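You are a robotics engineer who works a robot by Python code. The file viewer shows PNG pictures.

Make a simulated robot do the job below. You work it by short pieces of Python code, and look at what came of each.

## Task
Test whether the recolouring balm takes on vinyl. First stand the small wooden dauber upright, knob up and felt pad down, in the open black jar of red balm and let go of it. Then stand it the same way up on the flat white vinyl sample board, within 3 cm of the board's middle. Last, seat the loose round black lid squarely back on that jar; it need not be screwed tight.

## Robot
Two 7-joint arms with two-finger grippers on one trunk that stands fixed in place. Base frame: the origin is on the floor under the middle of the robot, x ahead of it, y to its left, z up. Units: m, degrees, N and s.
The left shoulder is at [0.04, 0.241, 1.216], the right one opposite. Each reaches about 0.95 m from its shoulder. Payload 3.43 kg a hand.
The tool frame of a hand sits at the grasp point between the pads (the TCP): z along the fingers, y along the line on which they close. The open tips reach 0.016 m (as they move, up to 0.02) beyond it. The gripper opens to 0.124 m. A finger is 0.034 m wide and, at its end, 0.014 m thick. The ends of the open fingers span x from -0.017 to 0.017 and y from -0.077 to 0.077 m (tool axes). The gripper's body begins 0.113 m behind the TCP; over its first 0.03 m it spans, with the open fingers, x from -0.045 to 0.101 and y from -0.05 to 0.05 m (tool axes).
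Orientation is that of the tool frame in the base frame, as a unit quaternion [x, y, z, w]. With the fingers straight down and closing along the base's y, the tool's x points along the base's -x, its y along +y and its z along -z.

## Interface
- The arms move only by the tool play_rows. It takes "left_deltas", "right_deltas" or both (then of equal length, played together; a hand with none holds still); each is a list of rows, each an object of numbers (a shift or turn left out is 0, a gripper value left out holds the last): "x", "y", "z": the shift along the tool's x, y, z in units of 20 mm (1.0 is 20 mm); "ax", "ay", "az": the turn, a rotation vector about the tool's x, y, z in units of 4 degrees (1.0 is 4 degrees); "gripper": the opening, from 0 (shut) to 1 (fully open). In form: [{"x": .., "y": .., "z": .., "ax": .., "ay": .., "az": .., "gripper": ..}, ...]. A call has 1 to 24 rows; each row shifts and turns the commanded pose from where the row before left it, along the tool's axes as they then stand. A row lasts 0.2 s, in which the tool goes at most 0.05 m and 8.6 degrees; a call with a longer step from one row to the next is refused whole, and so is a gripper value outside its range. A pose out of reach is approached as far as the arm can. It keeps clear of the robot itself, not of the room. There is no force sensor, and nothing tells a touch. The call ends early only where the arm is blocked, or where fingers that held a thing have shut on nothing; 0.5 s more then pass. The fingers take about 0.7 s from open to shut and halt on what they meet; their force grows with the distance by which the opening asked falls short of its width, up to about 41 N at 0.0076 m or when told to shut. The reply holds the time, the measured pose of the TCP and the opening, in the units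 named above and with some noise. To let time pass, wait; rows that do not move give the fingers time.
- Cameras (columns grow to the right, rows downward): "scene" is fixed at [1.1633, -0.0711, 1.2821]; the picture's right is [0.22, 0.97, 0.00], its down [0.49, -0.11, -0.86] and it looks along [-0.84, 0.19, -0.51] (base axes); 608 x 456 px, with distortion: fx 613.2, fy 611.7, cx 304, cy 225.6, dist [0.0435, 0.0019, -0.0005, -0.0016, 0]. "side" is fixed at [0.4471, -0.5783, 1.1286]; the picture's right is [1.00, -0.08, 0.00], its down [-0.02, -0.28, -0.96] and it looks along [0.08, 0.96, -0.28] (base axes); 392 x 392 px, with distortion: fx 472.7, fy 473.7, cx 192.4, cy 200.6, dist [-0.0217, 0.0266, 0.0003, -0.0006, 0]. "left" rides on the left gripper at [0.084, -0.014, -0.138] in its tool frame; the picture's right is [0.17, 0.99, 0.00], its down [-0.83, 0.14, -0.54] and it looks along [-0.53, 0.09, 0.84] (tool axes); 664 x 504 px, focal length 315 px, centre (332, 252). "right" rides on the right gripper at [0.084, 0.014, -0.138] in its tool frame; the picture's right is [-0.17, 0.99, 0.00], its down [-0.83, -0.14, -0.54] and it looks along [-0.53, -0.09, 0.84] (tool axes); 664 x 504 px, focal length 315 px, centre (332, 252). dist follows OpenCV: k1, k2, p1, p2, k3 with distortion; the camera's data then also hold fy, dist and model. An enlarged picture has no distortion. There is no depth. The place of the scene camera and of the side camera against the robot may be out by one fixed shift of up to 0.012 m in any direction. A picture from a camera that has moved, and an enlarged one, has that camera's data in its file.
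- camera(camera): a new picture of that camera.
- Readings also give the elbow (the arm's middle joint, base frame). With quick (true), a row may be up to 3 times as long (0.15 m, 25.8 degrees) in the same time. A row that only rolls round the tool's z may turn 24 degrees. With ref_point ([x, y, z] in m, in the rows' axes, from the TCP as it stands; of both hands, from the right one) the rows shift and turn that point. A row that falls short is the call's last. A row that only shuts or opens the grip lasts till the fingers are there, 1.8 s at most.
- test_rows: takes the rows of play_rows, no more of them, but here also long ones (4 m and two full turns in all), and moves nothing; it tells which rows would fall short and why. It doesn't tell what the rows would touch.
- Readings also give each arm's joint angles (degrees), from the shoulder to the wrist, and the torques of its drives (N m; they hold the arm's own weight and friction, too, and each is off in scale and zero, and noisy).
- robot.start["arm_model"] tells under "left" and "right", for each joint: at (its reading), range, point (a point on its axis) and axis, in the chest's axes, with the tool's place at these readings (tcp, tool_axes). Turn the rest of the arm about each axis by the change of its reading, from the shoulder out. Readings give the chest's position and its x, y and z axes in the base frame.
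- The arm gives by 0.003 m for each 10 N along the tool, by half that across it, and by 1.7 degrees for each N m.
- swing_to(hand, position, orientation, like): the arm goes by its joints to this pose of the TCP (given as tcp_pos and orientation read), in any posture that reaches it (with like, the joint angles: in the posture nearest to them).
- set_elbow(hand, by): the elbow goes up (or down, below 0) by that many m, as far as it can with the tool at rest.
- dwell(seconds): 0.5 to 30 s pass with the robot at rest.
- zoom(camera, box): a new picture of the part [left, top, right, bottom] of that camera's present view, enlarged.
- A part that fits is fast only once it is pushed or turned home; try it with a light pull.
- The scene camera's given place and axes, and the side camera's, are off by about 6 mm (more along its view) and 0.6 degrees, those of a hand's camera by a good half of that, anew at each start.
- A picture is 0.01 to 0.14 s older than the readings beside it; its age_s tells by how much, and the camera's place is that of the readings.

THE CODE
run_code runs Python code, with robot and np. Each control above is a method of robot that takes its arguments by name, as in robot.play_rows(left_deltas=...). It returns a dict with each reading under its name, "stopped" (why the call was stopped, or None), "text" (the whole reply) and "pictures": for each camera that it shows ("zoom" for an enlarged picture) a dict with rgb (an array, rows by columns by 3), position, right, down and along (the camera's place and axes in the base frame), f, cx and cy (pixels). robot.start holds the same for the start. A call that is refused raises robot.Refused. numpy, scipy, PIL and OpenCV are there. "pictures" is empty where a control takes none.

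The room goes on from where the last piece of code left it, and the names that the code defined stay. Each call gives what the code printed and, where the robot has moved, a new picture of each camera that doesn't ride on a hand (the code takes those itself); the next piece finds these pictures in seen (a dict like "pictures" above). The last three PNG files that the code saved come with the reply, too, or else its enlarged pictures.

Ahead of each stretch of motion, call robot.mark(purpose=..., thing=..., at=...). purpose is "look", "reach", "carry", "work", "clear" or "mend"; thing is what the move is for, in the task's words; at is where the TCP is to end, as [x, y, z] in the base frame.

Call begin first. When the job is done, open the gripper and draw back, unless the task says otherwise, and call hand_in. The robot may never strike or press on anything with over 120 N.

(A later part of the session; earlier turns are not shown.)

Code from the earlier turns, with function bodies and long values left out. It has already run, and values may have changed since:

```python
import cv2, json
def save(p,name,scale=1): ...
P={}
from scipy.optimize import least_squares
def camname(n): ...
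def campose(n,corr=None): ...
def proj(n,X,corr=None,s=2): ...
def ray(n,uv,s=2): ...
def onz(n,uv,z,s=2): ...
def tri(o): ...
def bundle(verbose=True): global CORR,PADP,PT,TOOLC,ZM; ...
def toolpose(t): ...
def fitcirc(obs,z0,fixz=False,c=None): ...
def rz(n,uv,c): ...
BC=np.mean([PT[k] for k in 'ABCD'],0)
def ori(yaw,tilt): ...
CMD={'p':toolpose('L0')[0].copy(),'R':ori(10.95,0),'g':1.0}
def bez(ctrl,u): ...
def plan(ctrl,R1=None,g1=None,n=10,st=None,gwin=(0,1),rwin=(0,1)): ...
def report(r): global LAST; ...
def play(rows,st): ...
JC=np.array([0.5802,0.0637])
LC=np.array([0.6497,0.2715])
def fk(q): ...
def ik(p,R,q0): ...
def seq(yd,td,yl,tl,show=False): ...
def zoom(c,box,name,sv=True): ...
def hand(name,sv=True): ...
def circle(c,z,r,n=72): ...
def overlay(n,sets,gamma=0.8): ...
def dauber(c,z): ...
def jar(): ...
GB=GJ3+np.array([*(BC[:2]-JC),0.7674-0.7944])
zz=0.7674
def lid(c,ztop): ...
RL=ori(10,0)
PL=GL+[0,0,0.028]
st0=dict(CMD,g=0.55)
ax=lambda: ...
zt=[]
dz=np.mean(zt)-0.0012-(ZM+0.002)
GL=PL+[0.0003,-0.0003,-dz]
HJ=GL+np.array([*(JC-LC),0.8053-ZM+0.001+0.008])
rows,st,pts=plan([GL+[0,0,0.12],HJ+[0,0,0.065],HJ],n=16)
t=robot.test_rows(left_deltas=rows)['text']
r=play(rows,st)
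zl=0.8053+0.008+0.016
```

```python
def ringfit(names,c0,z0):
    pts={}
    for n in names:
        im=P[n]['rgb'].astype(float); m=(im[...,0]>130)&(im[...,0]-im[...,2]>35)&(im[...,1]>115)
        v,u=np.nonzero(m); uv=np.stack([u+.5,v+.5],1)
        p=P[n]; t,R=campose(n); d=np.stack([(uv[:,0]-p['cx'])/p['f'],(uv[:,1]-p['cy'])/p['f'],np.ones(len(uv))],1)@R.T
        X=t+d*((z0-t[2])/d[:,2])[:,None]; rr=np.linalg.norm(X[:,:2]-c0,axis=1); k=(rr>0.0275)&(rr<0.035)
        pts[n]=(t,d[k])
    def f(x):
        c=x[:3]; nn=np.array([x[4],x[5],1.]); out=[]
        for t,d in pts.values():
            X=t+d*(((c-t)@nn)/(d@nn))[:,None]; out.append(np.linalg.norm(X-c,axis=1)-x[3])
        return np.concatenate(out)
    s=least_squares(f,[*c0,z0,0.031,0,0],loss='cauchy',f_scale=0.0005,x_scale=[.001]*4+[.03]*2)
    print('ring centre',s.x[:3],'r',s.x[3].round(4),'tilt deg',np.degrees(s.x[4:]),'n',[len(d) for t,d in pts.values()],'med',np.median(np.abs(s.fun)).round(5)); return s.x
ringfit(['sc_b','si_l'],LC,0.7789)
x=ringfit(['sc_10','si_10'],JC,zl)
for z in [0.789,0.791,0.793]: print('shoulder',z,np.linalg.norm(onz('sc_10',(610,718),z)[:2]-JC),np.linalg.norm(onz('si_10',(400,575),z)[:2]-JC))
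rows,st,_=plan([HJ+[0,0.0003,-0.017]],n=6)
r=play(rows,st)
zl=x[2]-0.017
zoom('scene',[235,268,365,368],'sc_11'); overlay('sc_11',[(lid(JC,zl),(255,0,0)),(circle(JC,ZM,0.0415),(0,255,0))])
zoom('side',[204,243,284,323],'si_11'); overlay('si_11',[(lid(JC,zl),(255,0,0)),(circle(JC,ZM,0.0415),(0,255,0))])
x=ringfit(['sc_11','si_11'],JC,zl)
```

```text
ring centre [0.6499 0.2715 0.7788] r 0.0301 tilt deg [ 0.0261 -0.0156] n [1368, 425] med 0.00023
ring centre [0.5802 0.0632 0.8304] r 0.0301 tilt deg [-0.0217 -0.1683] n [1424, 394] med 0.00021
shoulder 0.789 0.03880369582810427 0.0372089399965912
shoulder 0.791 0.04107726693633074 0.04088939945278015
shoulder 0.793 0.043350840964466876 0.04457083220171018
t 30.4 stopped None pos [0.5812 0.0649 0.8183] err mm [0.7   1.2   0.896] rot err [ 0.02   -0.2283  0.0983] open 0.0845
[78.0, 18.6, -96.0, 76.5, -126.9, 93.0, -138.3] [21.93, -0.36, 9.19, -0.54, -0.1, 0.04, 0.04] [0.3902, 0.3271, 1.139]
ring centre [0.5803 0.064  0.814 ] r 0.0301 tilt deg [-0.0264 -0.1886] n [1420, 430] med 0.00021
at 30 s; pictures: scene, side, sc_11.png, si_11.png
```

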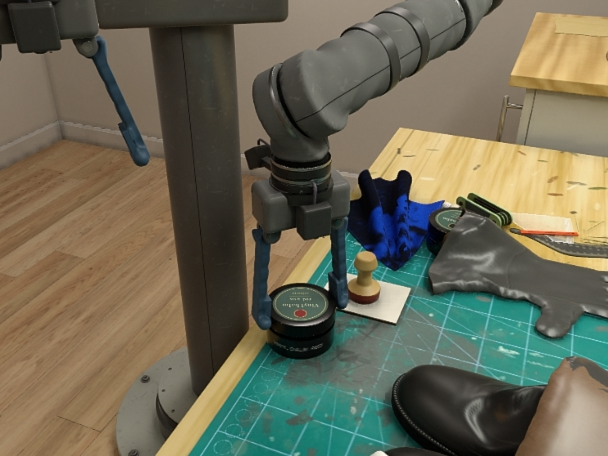

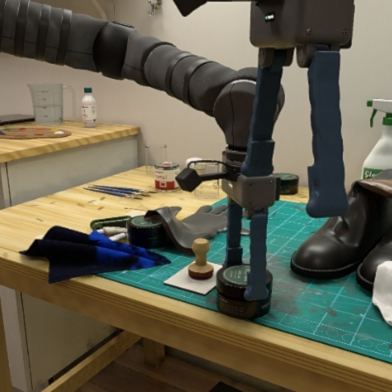

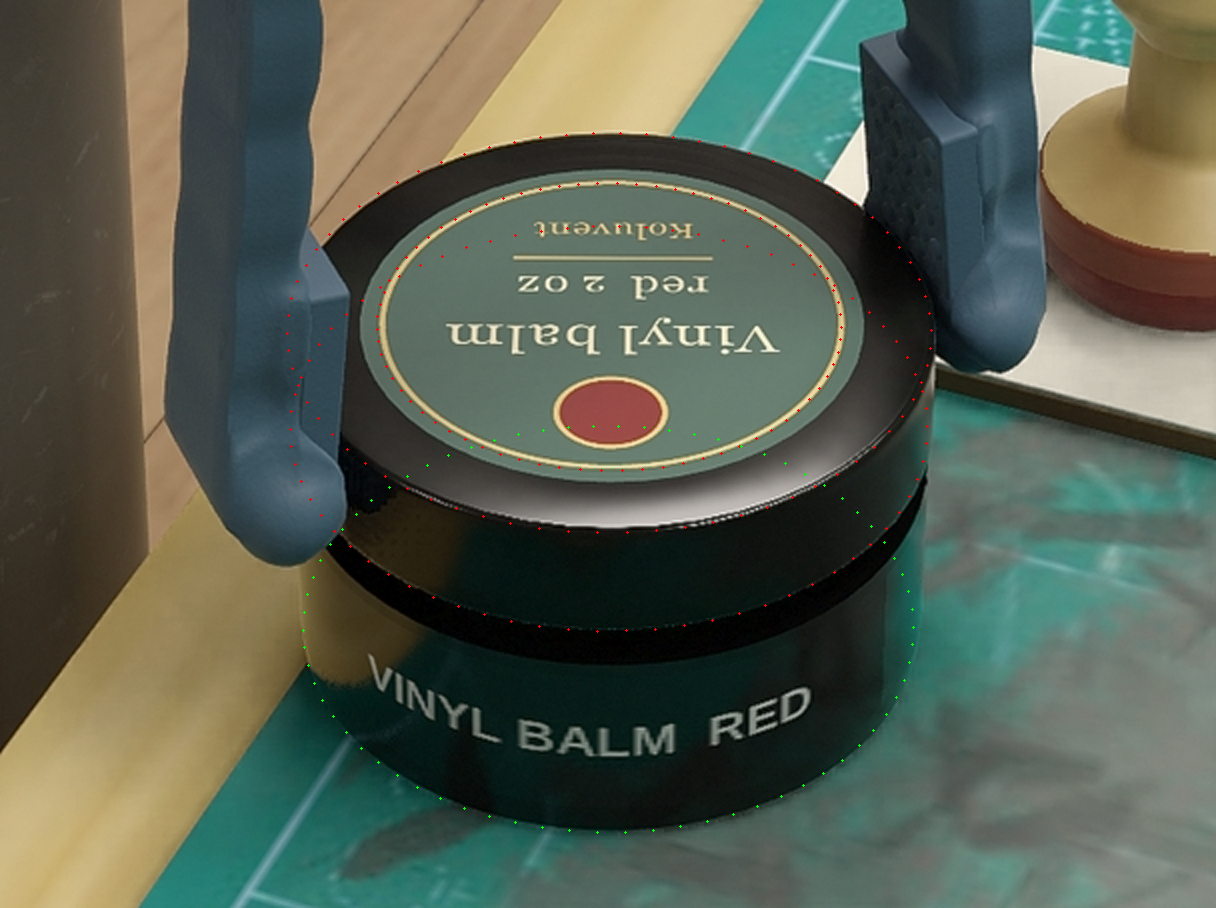

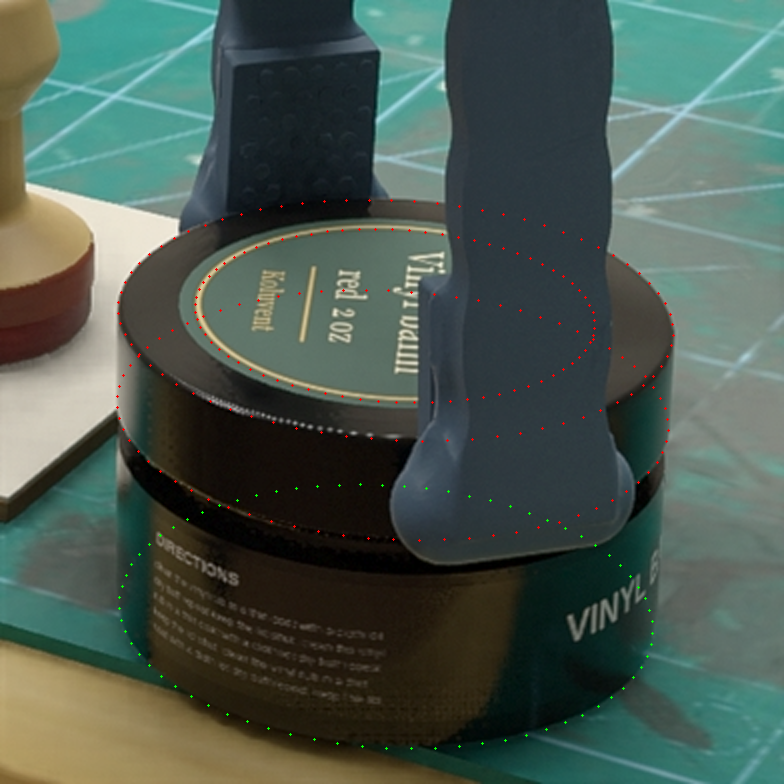

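```python
tgt=CMD['p']+[0,-0.0002,-0.007]
robot.mark(purpose='work',thing='round black lid, seat it on the jar',at=[float(v) for v in tgt])
rows,st,_=plan([tgt],n=4)
r=play(rows,st)
zl=0.808
zoom('scene',[235,268,365,368],'sc_12'); overlay('sc_12',[(lid(JC,zl),(255,0,0)),(circle(JC,ZM,0.0415),(0,255,0))],0.65)
zoom('side',[204,243,284,323],'si_12'); overlay('si_12',[(lid(JC,zl),(255,0,0)),(circle(JC,ZM,0.0415),(0,255,0))],0.65)
x=ringfit(['sc_12','si_12'],JC,zl)
```

```text
t 31.3 stopped None pos [0.5804 0.0638 0.8165] err mm [-0.1    0.3    6.096] rot err [-0.1042 -0.1242  0.0983] open 0.0845
[77.8, 18.5, -96.0, 76.2, -126.8, 92.7, -138.4] [18.31, -0.84, 6.48, -0.59, -0.21, -0.61, 0.0] [0.3891, 0.3301, 1.1343]
ring centre [0.5804 0.0639 0.8121] r 0.0302 tilt deg [-0.0878  0.0415] n [750, 121] med 0.0002
at 31 s; pictures: scene, side, sc_12.png, si_12.png
```

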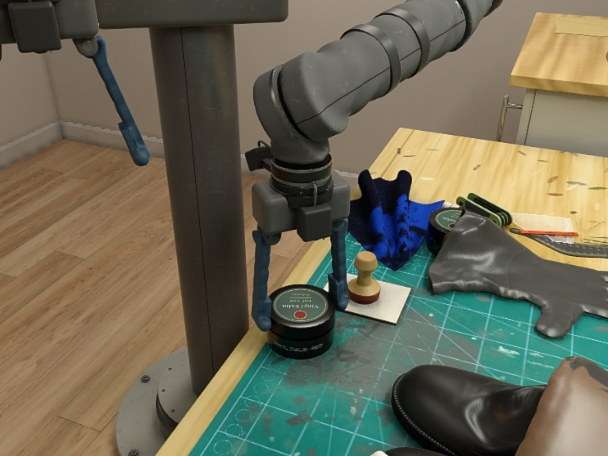

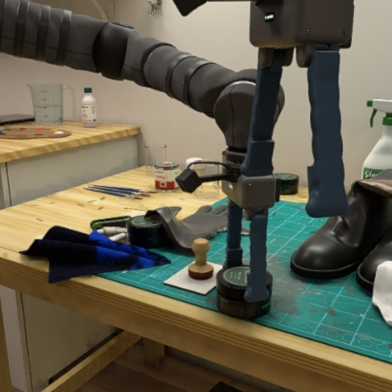

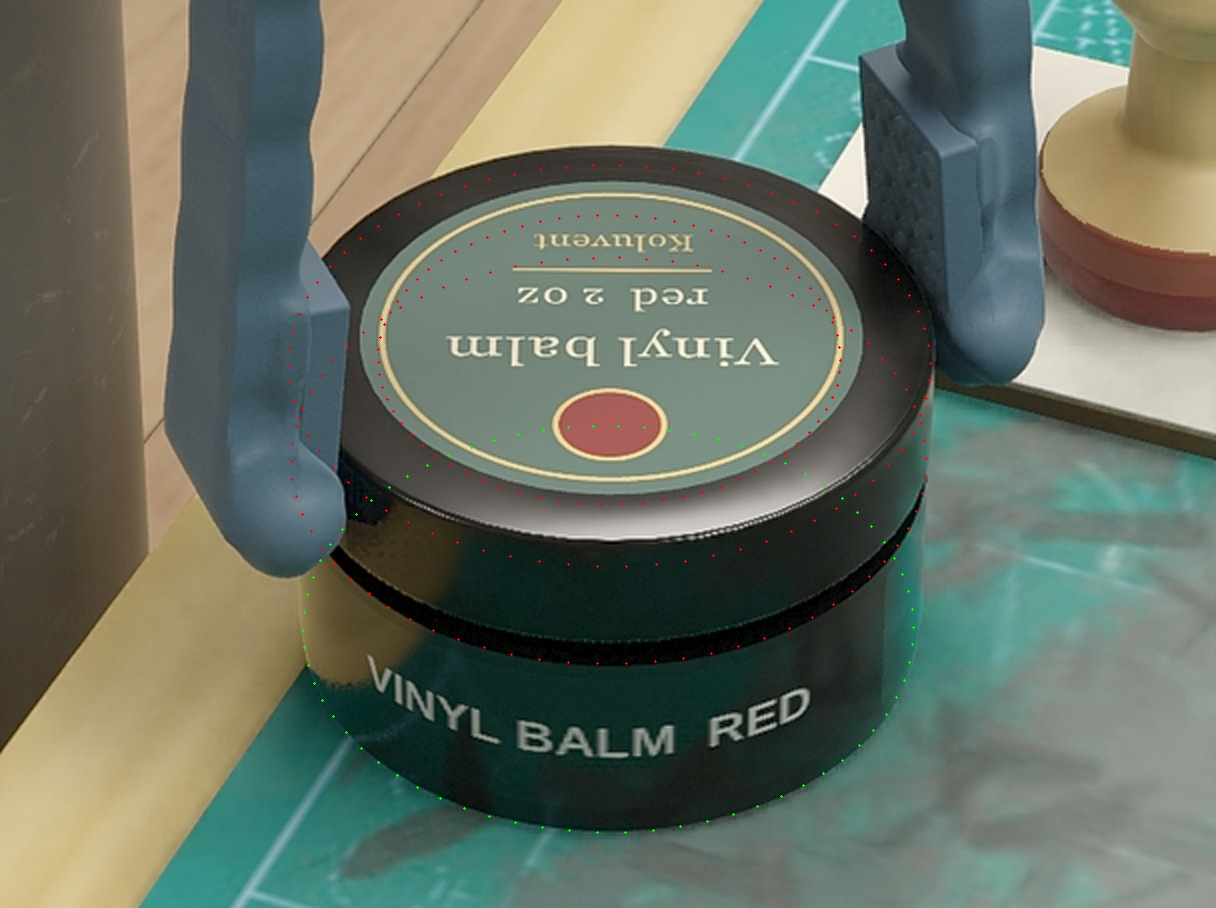

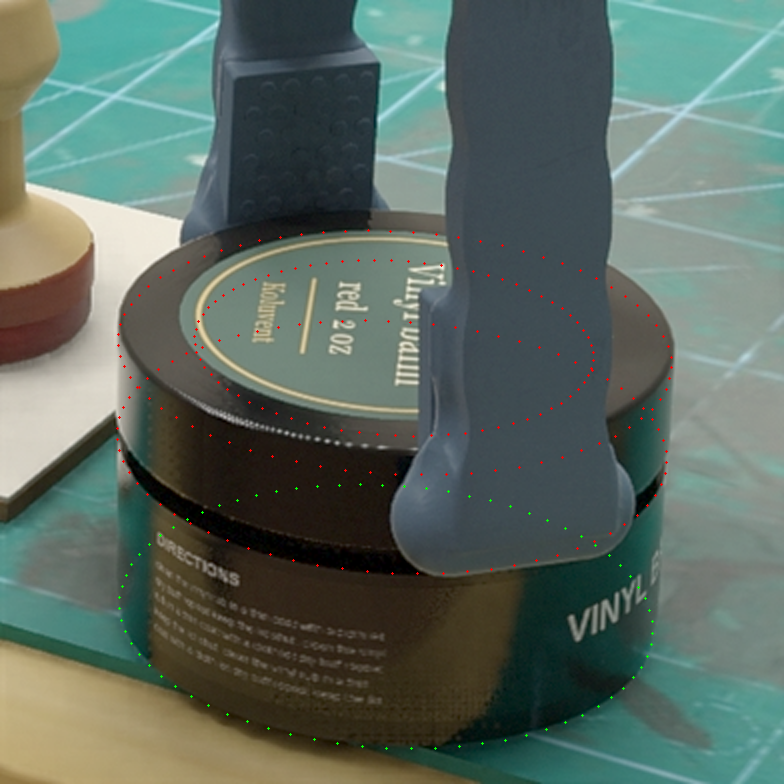

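```python
tgt=CMD['p']+[0,0,0.002]
rows,st,_=plan([tgt],ori(-13,0),n=5)
t=robot.test_rows(left_deltas=rows)['text']; print(t); assert 'every row' in t
robot.mark(purpose='work',thing='round black lid, seat it on the jar',at=[float(v) for v in tgt])
r=play(rows,st)
zl=0.812
zoom('scene',[235,268,365,368],'sc_13'); overlay('sc_13',[(lid(JC,zl),(255,0,0)),(circle(JC,ZM,0.0415),(0,255,0))],0.65)
zoom('side',[204,243,284,323],'si_13'); overlay('si_13',[(lid(JC,zl),(255,0,0)),(circle(JC,ZM,0.0415),(0,255,0))],0.65)
np.set_printoptions(precision=5)
x=ringfit(['sc_12','si_12'],JC,zl); x=ringfit(['sc_13','si_13'],JC,zl)
```

```text
every row is in reach
t 32.9 stopped None pos [0.5805 0.0636 0.8172] err mm [0.    0.1   4.796] rot err [-0.3545 -0.0749  0.3702] open 0.0845
[79.0, 18.3, -97.9, 76.0, -124.5, 91.0, -160.3] [19.01, -0.16, 6.93, -0.45, 0.19, 0.36, -0.17] [0.3876, 0.3278, 1.1425]
ring centre [0.58033 0.06392 0.81207] r 0.0301 tilt deg [ 0.04712 -0.04925] n [1413, 425] med 0.0002
ring centre [0.58081 0.06304 0.8119 ] r 0.0301 tilt deg [ 0.10271 -0.00552] n [1397, 622] med 0.00021
at 33 s; pictures: scene, side, sc_13.png, si_13.png
```

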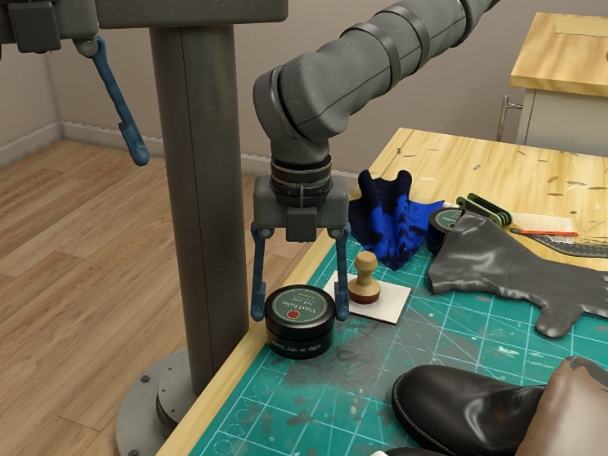

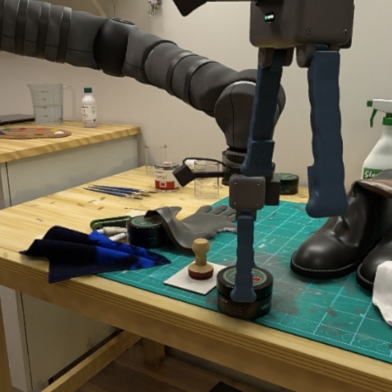

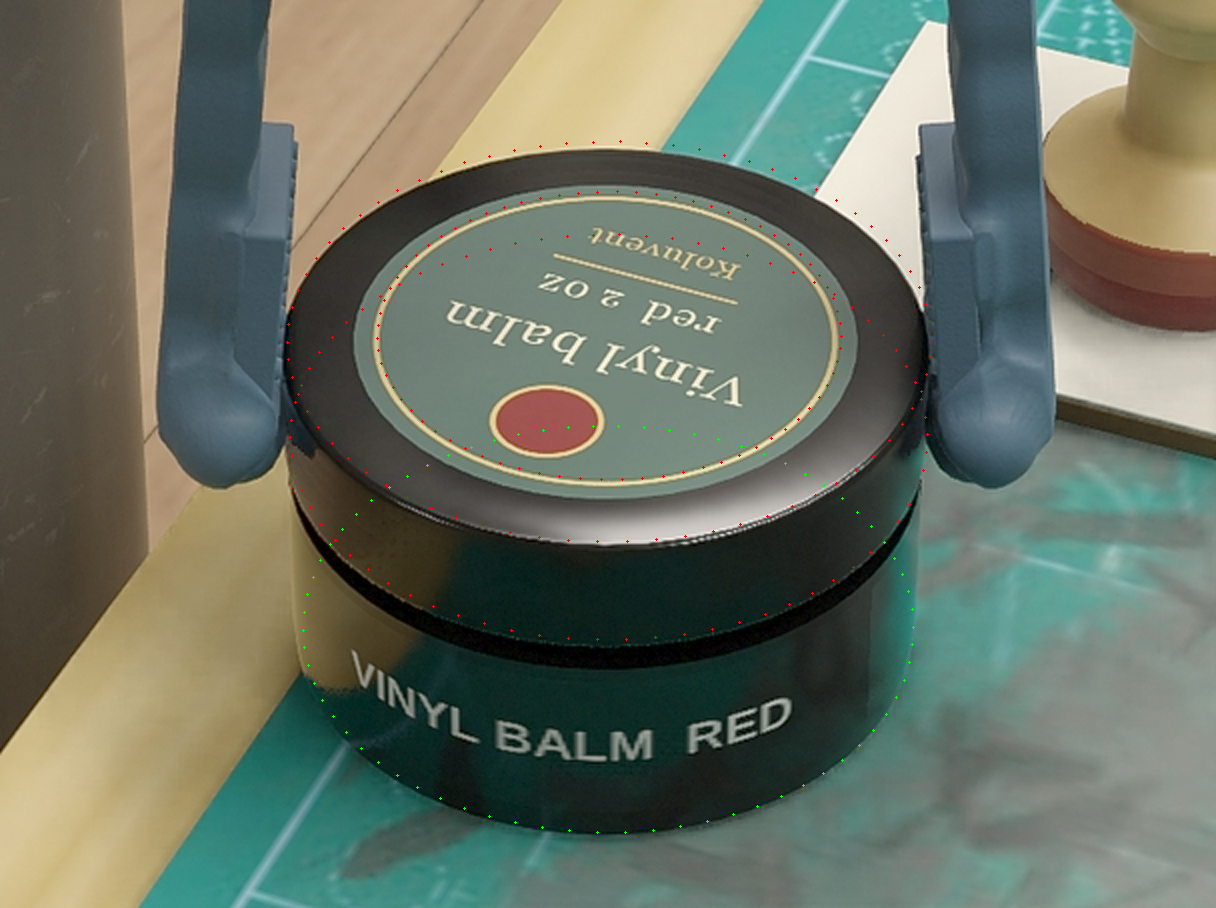

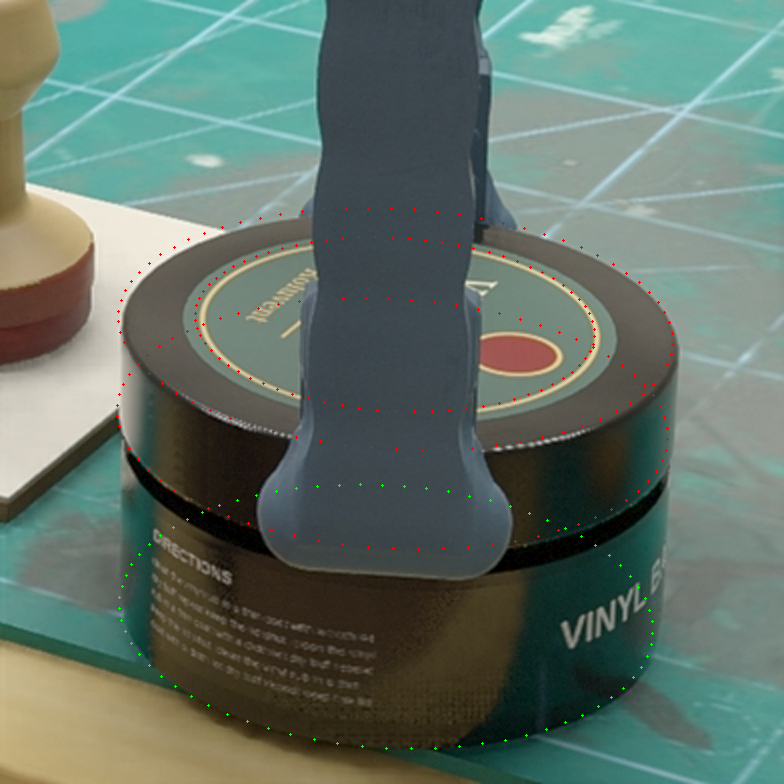

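```python
END=np.array([0.545,0.085,0.96])
robot.mark(purpose='clear',thing='round black lid, seated on the jar',at=[float(v) for v in END])
rows,st,_=plan([CMD['p']+[0,0,0.0035]],n=1)
rows+=[{'gripper':0.88}]; st['g']=0.88
rows2,st2,pts=plan([st['p']+[0,0,0.09],END],ori(-5,0),n=10,st=st,rwin=(0.3,1))
t=robot.test_rows(left_deltas=rows+rows2)['text']; print(t); assert 'every row' in t
r=play(rows,st); assert r['left_opening']>0.1
r=play(rows2,st2)
zoom('scene',[235,268,365,368],'sc_14',False); zoom('side',[204,243,284,323],'si_14',False)
x=ringfit(['sc_14','si_14'],JC,zl)
zoom('scene',[245,235,425,370],'sc_15'); zoom('side',[158,215,280,337],'si_15')
hand('l_15',False); overlay('l_15',[(dauber(BC,0.7674),(0,0,255)),(np.array([PT[k] for k in 'ABCD']),(255,0,0))])
```

```text
every row is in reach
t 33.7 stopped None pos [0.5809 0.0646 0.8172] err mm [0.4     1.1     1.29602] rot err [-0.13987 -0.21484 -0.09818] open 0.1089
[79.2, 18.3, -98.2, 76.3, -124.6, 91.0, -160.4] [21.91, 0.59, 9.78, -0.66, 0.06, 0.04, 0.0] [0.387, 0.3267, 1.1431]
t 36.2 stopped None pos [0.5451 0.0852 0.9608] err mm [0.1 0.2 0.8] rot err [-0.01    -0.22896 -0.15829] open 0.1089
[92.2, 26.6, -94.6, 92.8, -121.0, 104.1, -151.8] [21.64, 0.79, 10.11, -1.62, 0.09, 0.2, -0.01] [0.3828, 0.377, 1.2277]
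ring centre [0.58008 0.06334 0.81193] r 0.0301 tilt deg [ 0.06966 -0.02424] n [1499, 935] med 0.00024
at 36 s; pictures: scene, side, sc_15.png, si_15.png, l_15.png
```

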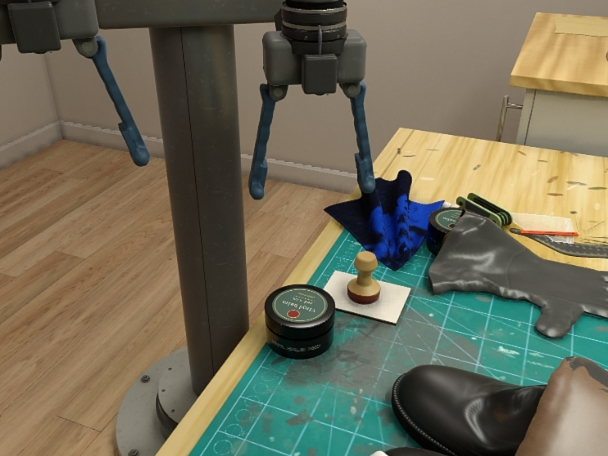

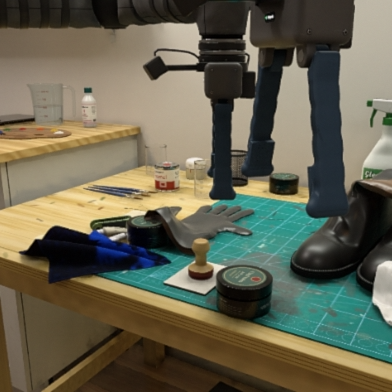

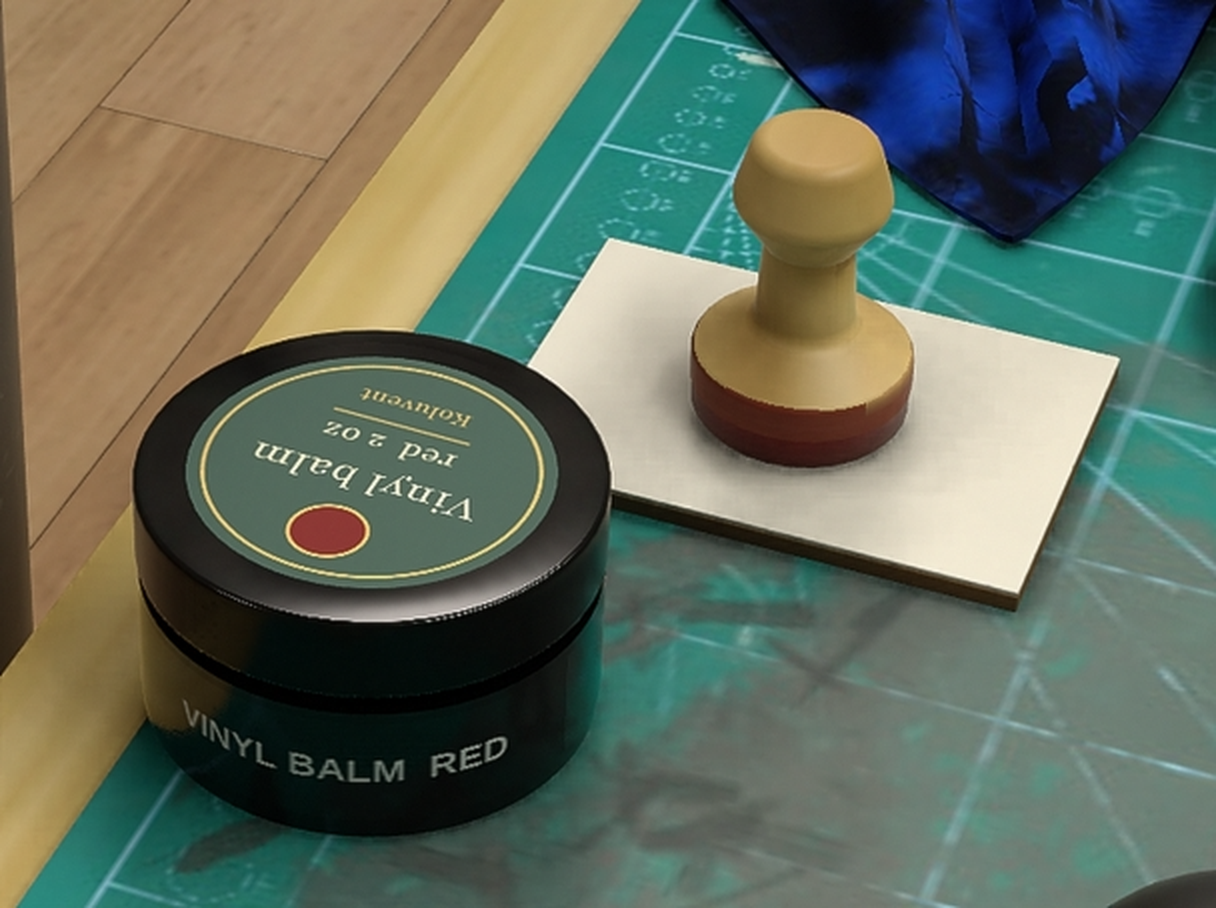

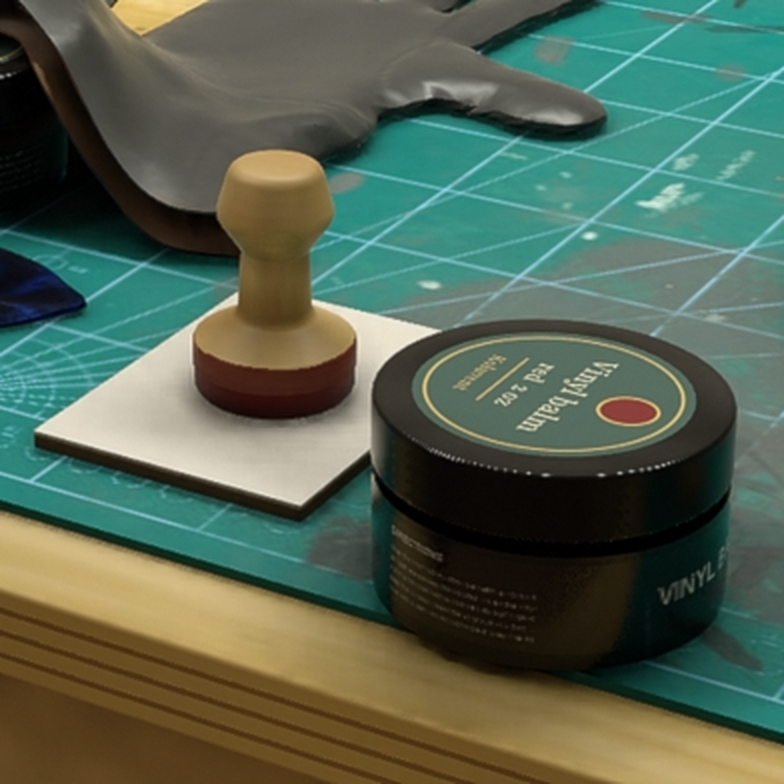

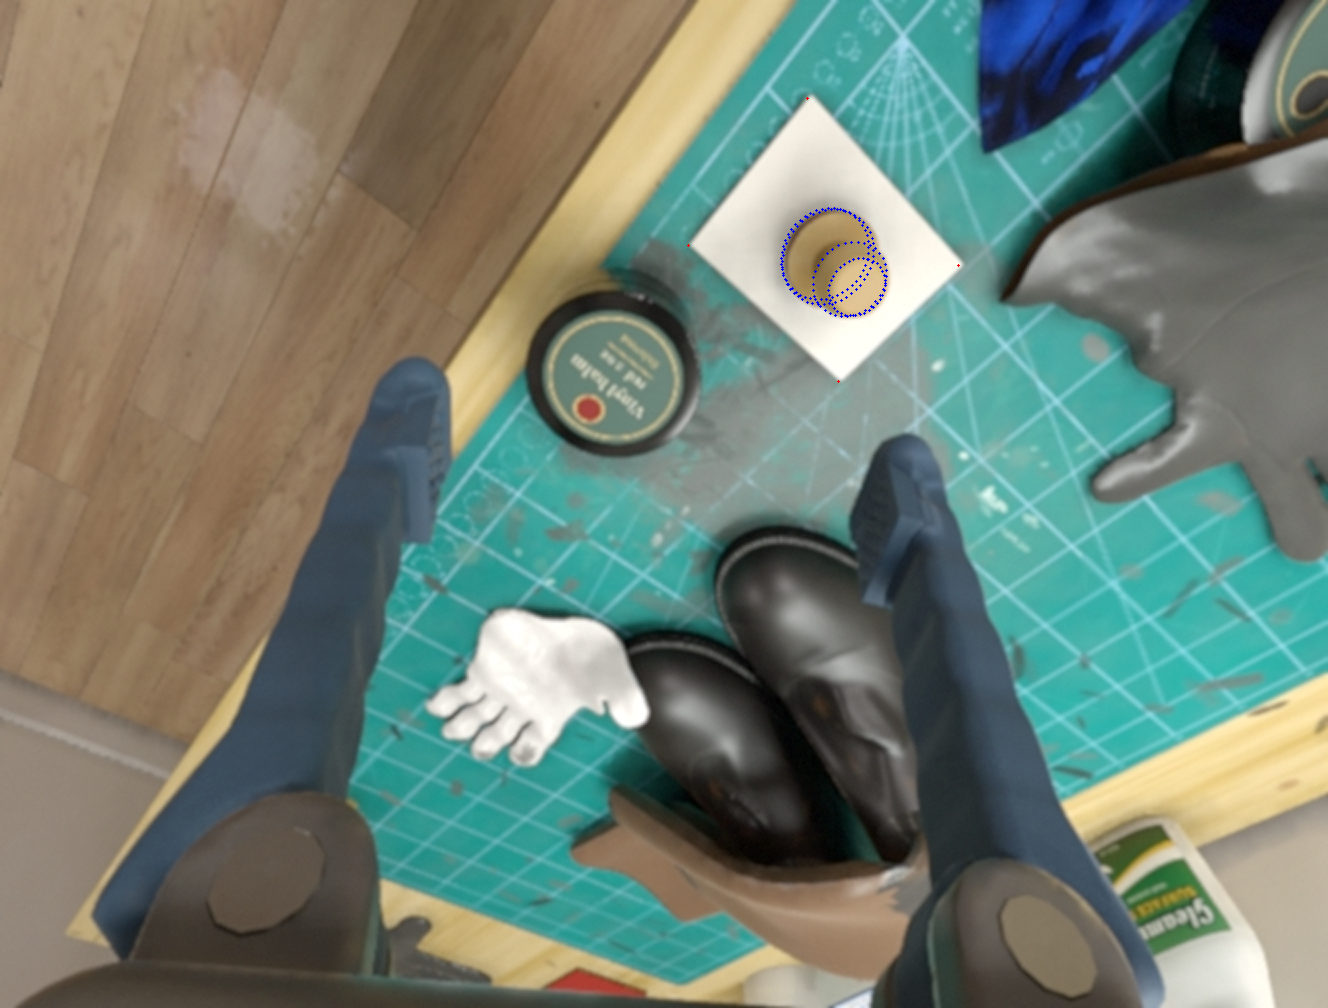

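Request:
hand_in()

```text
Handed in.
```

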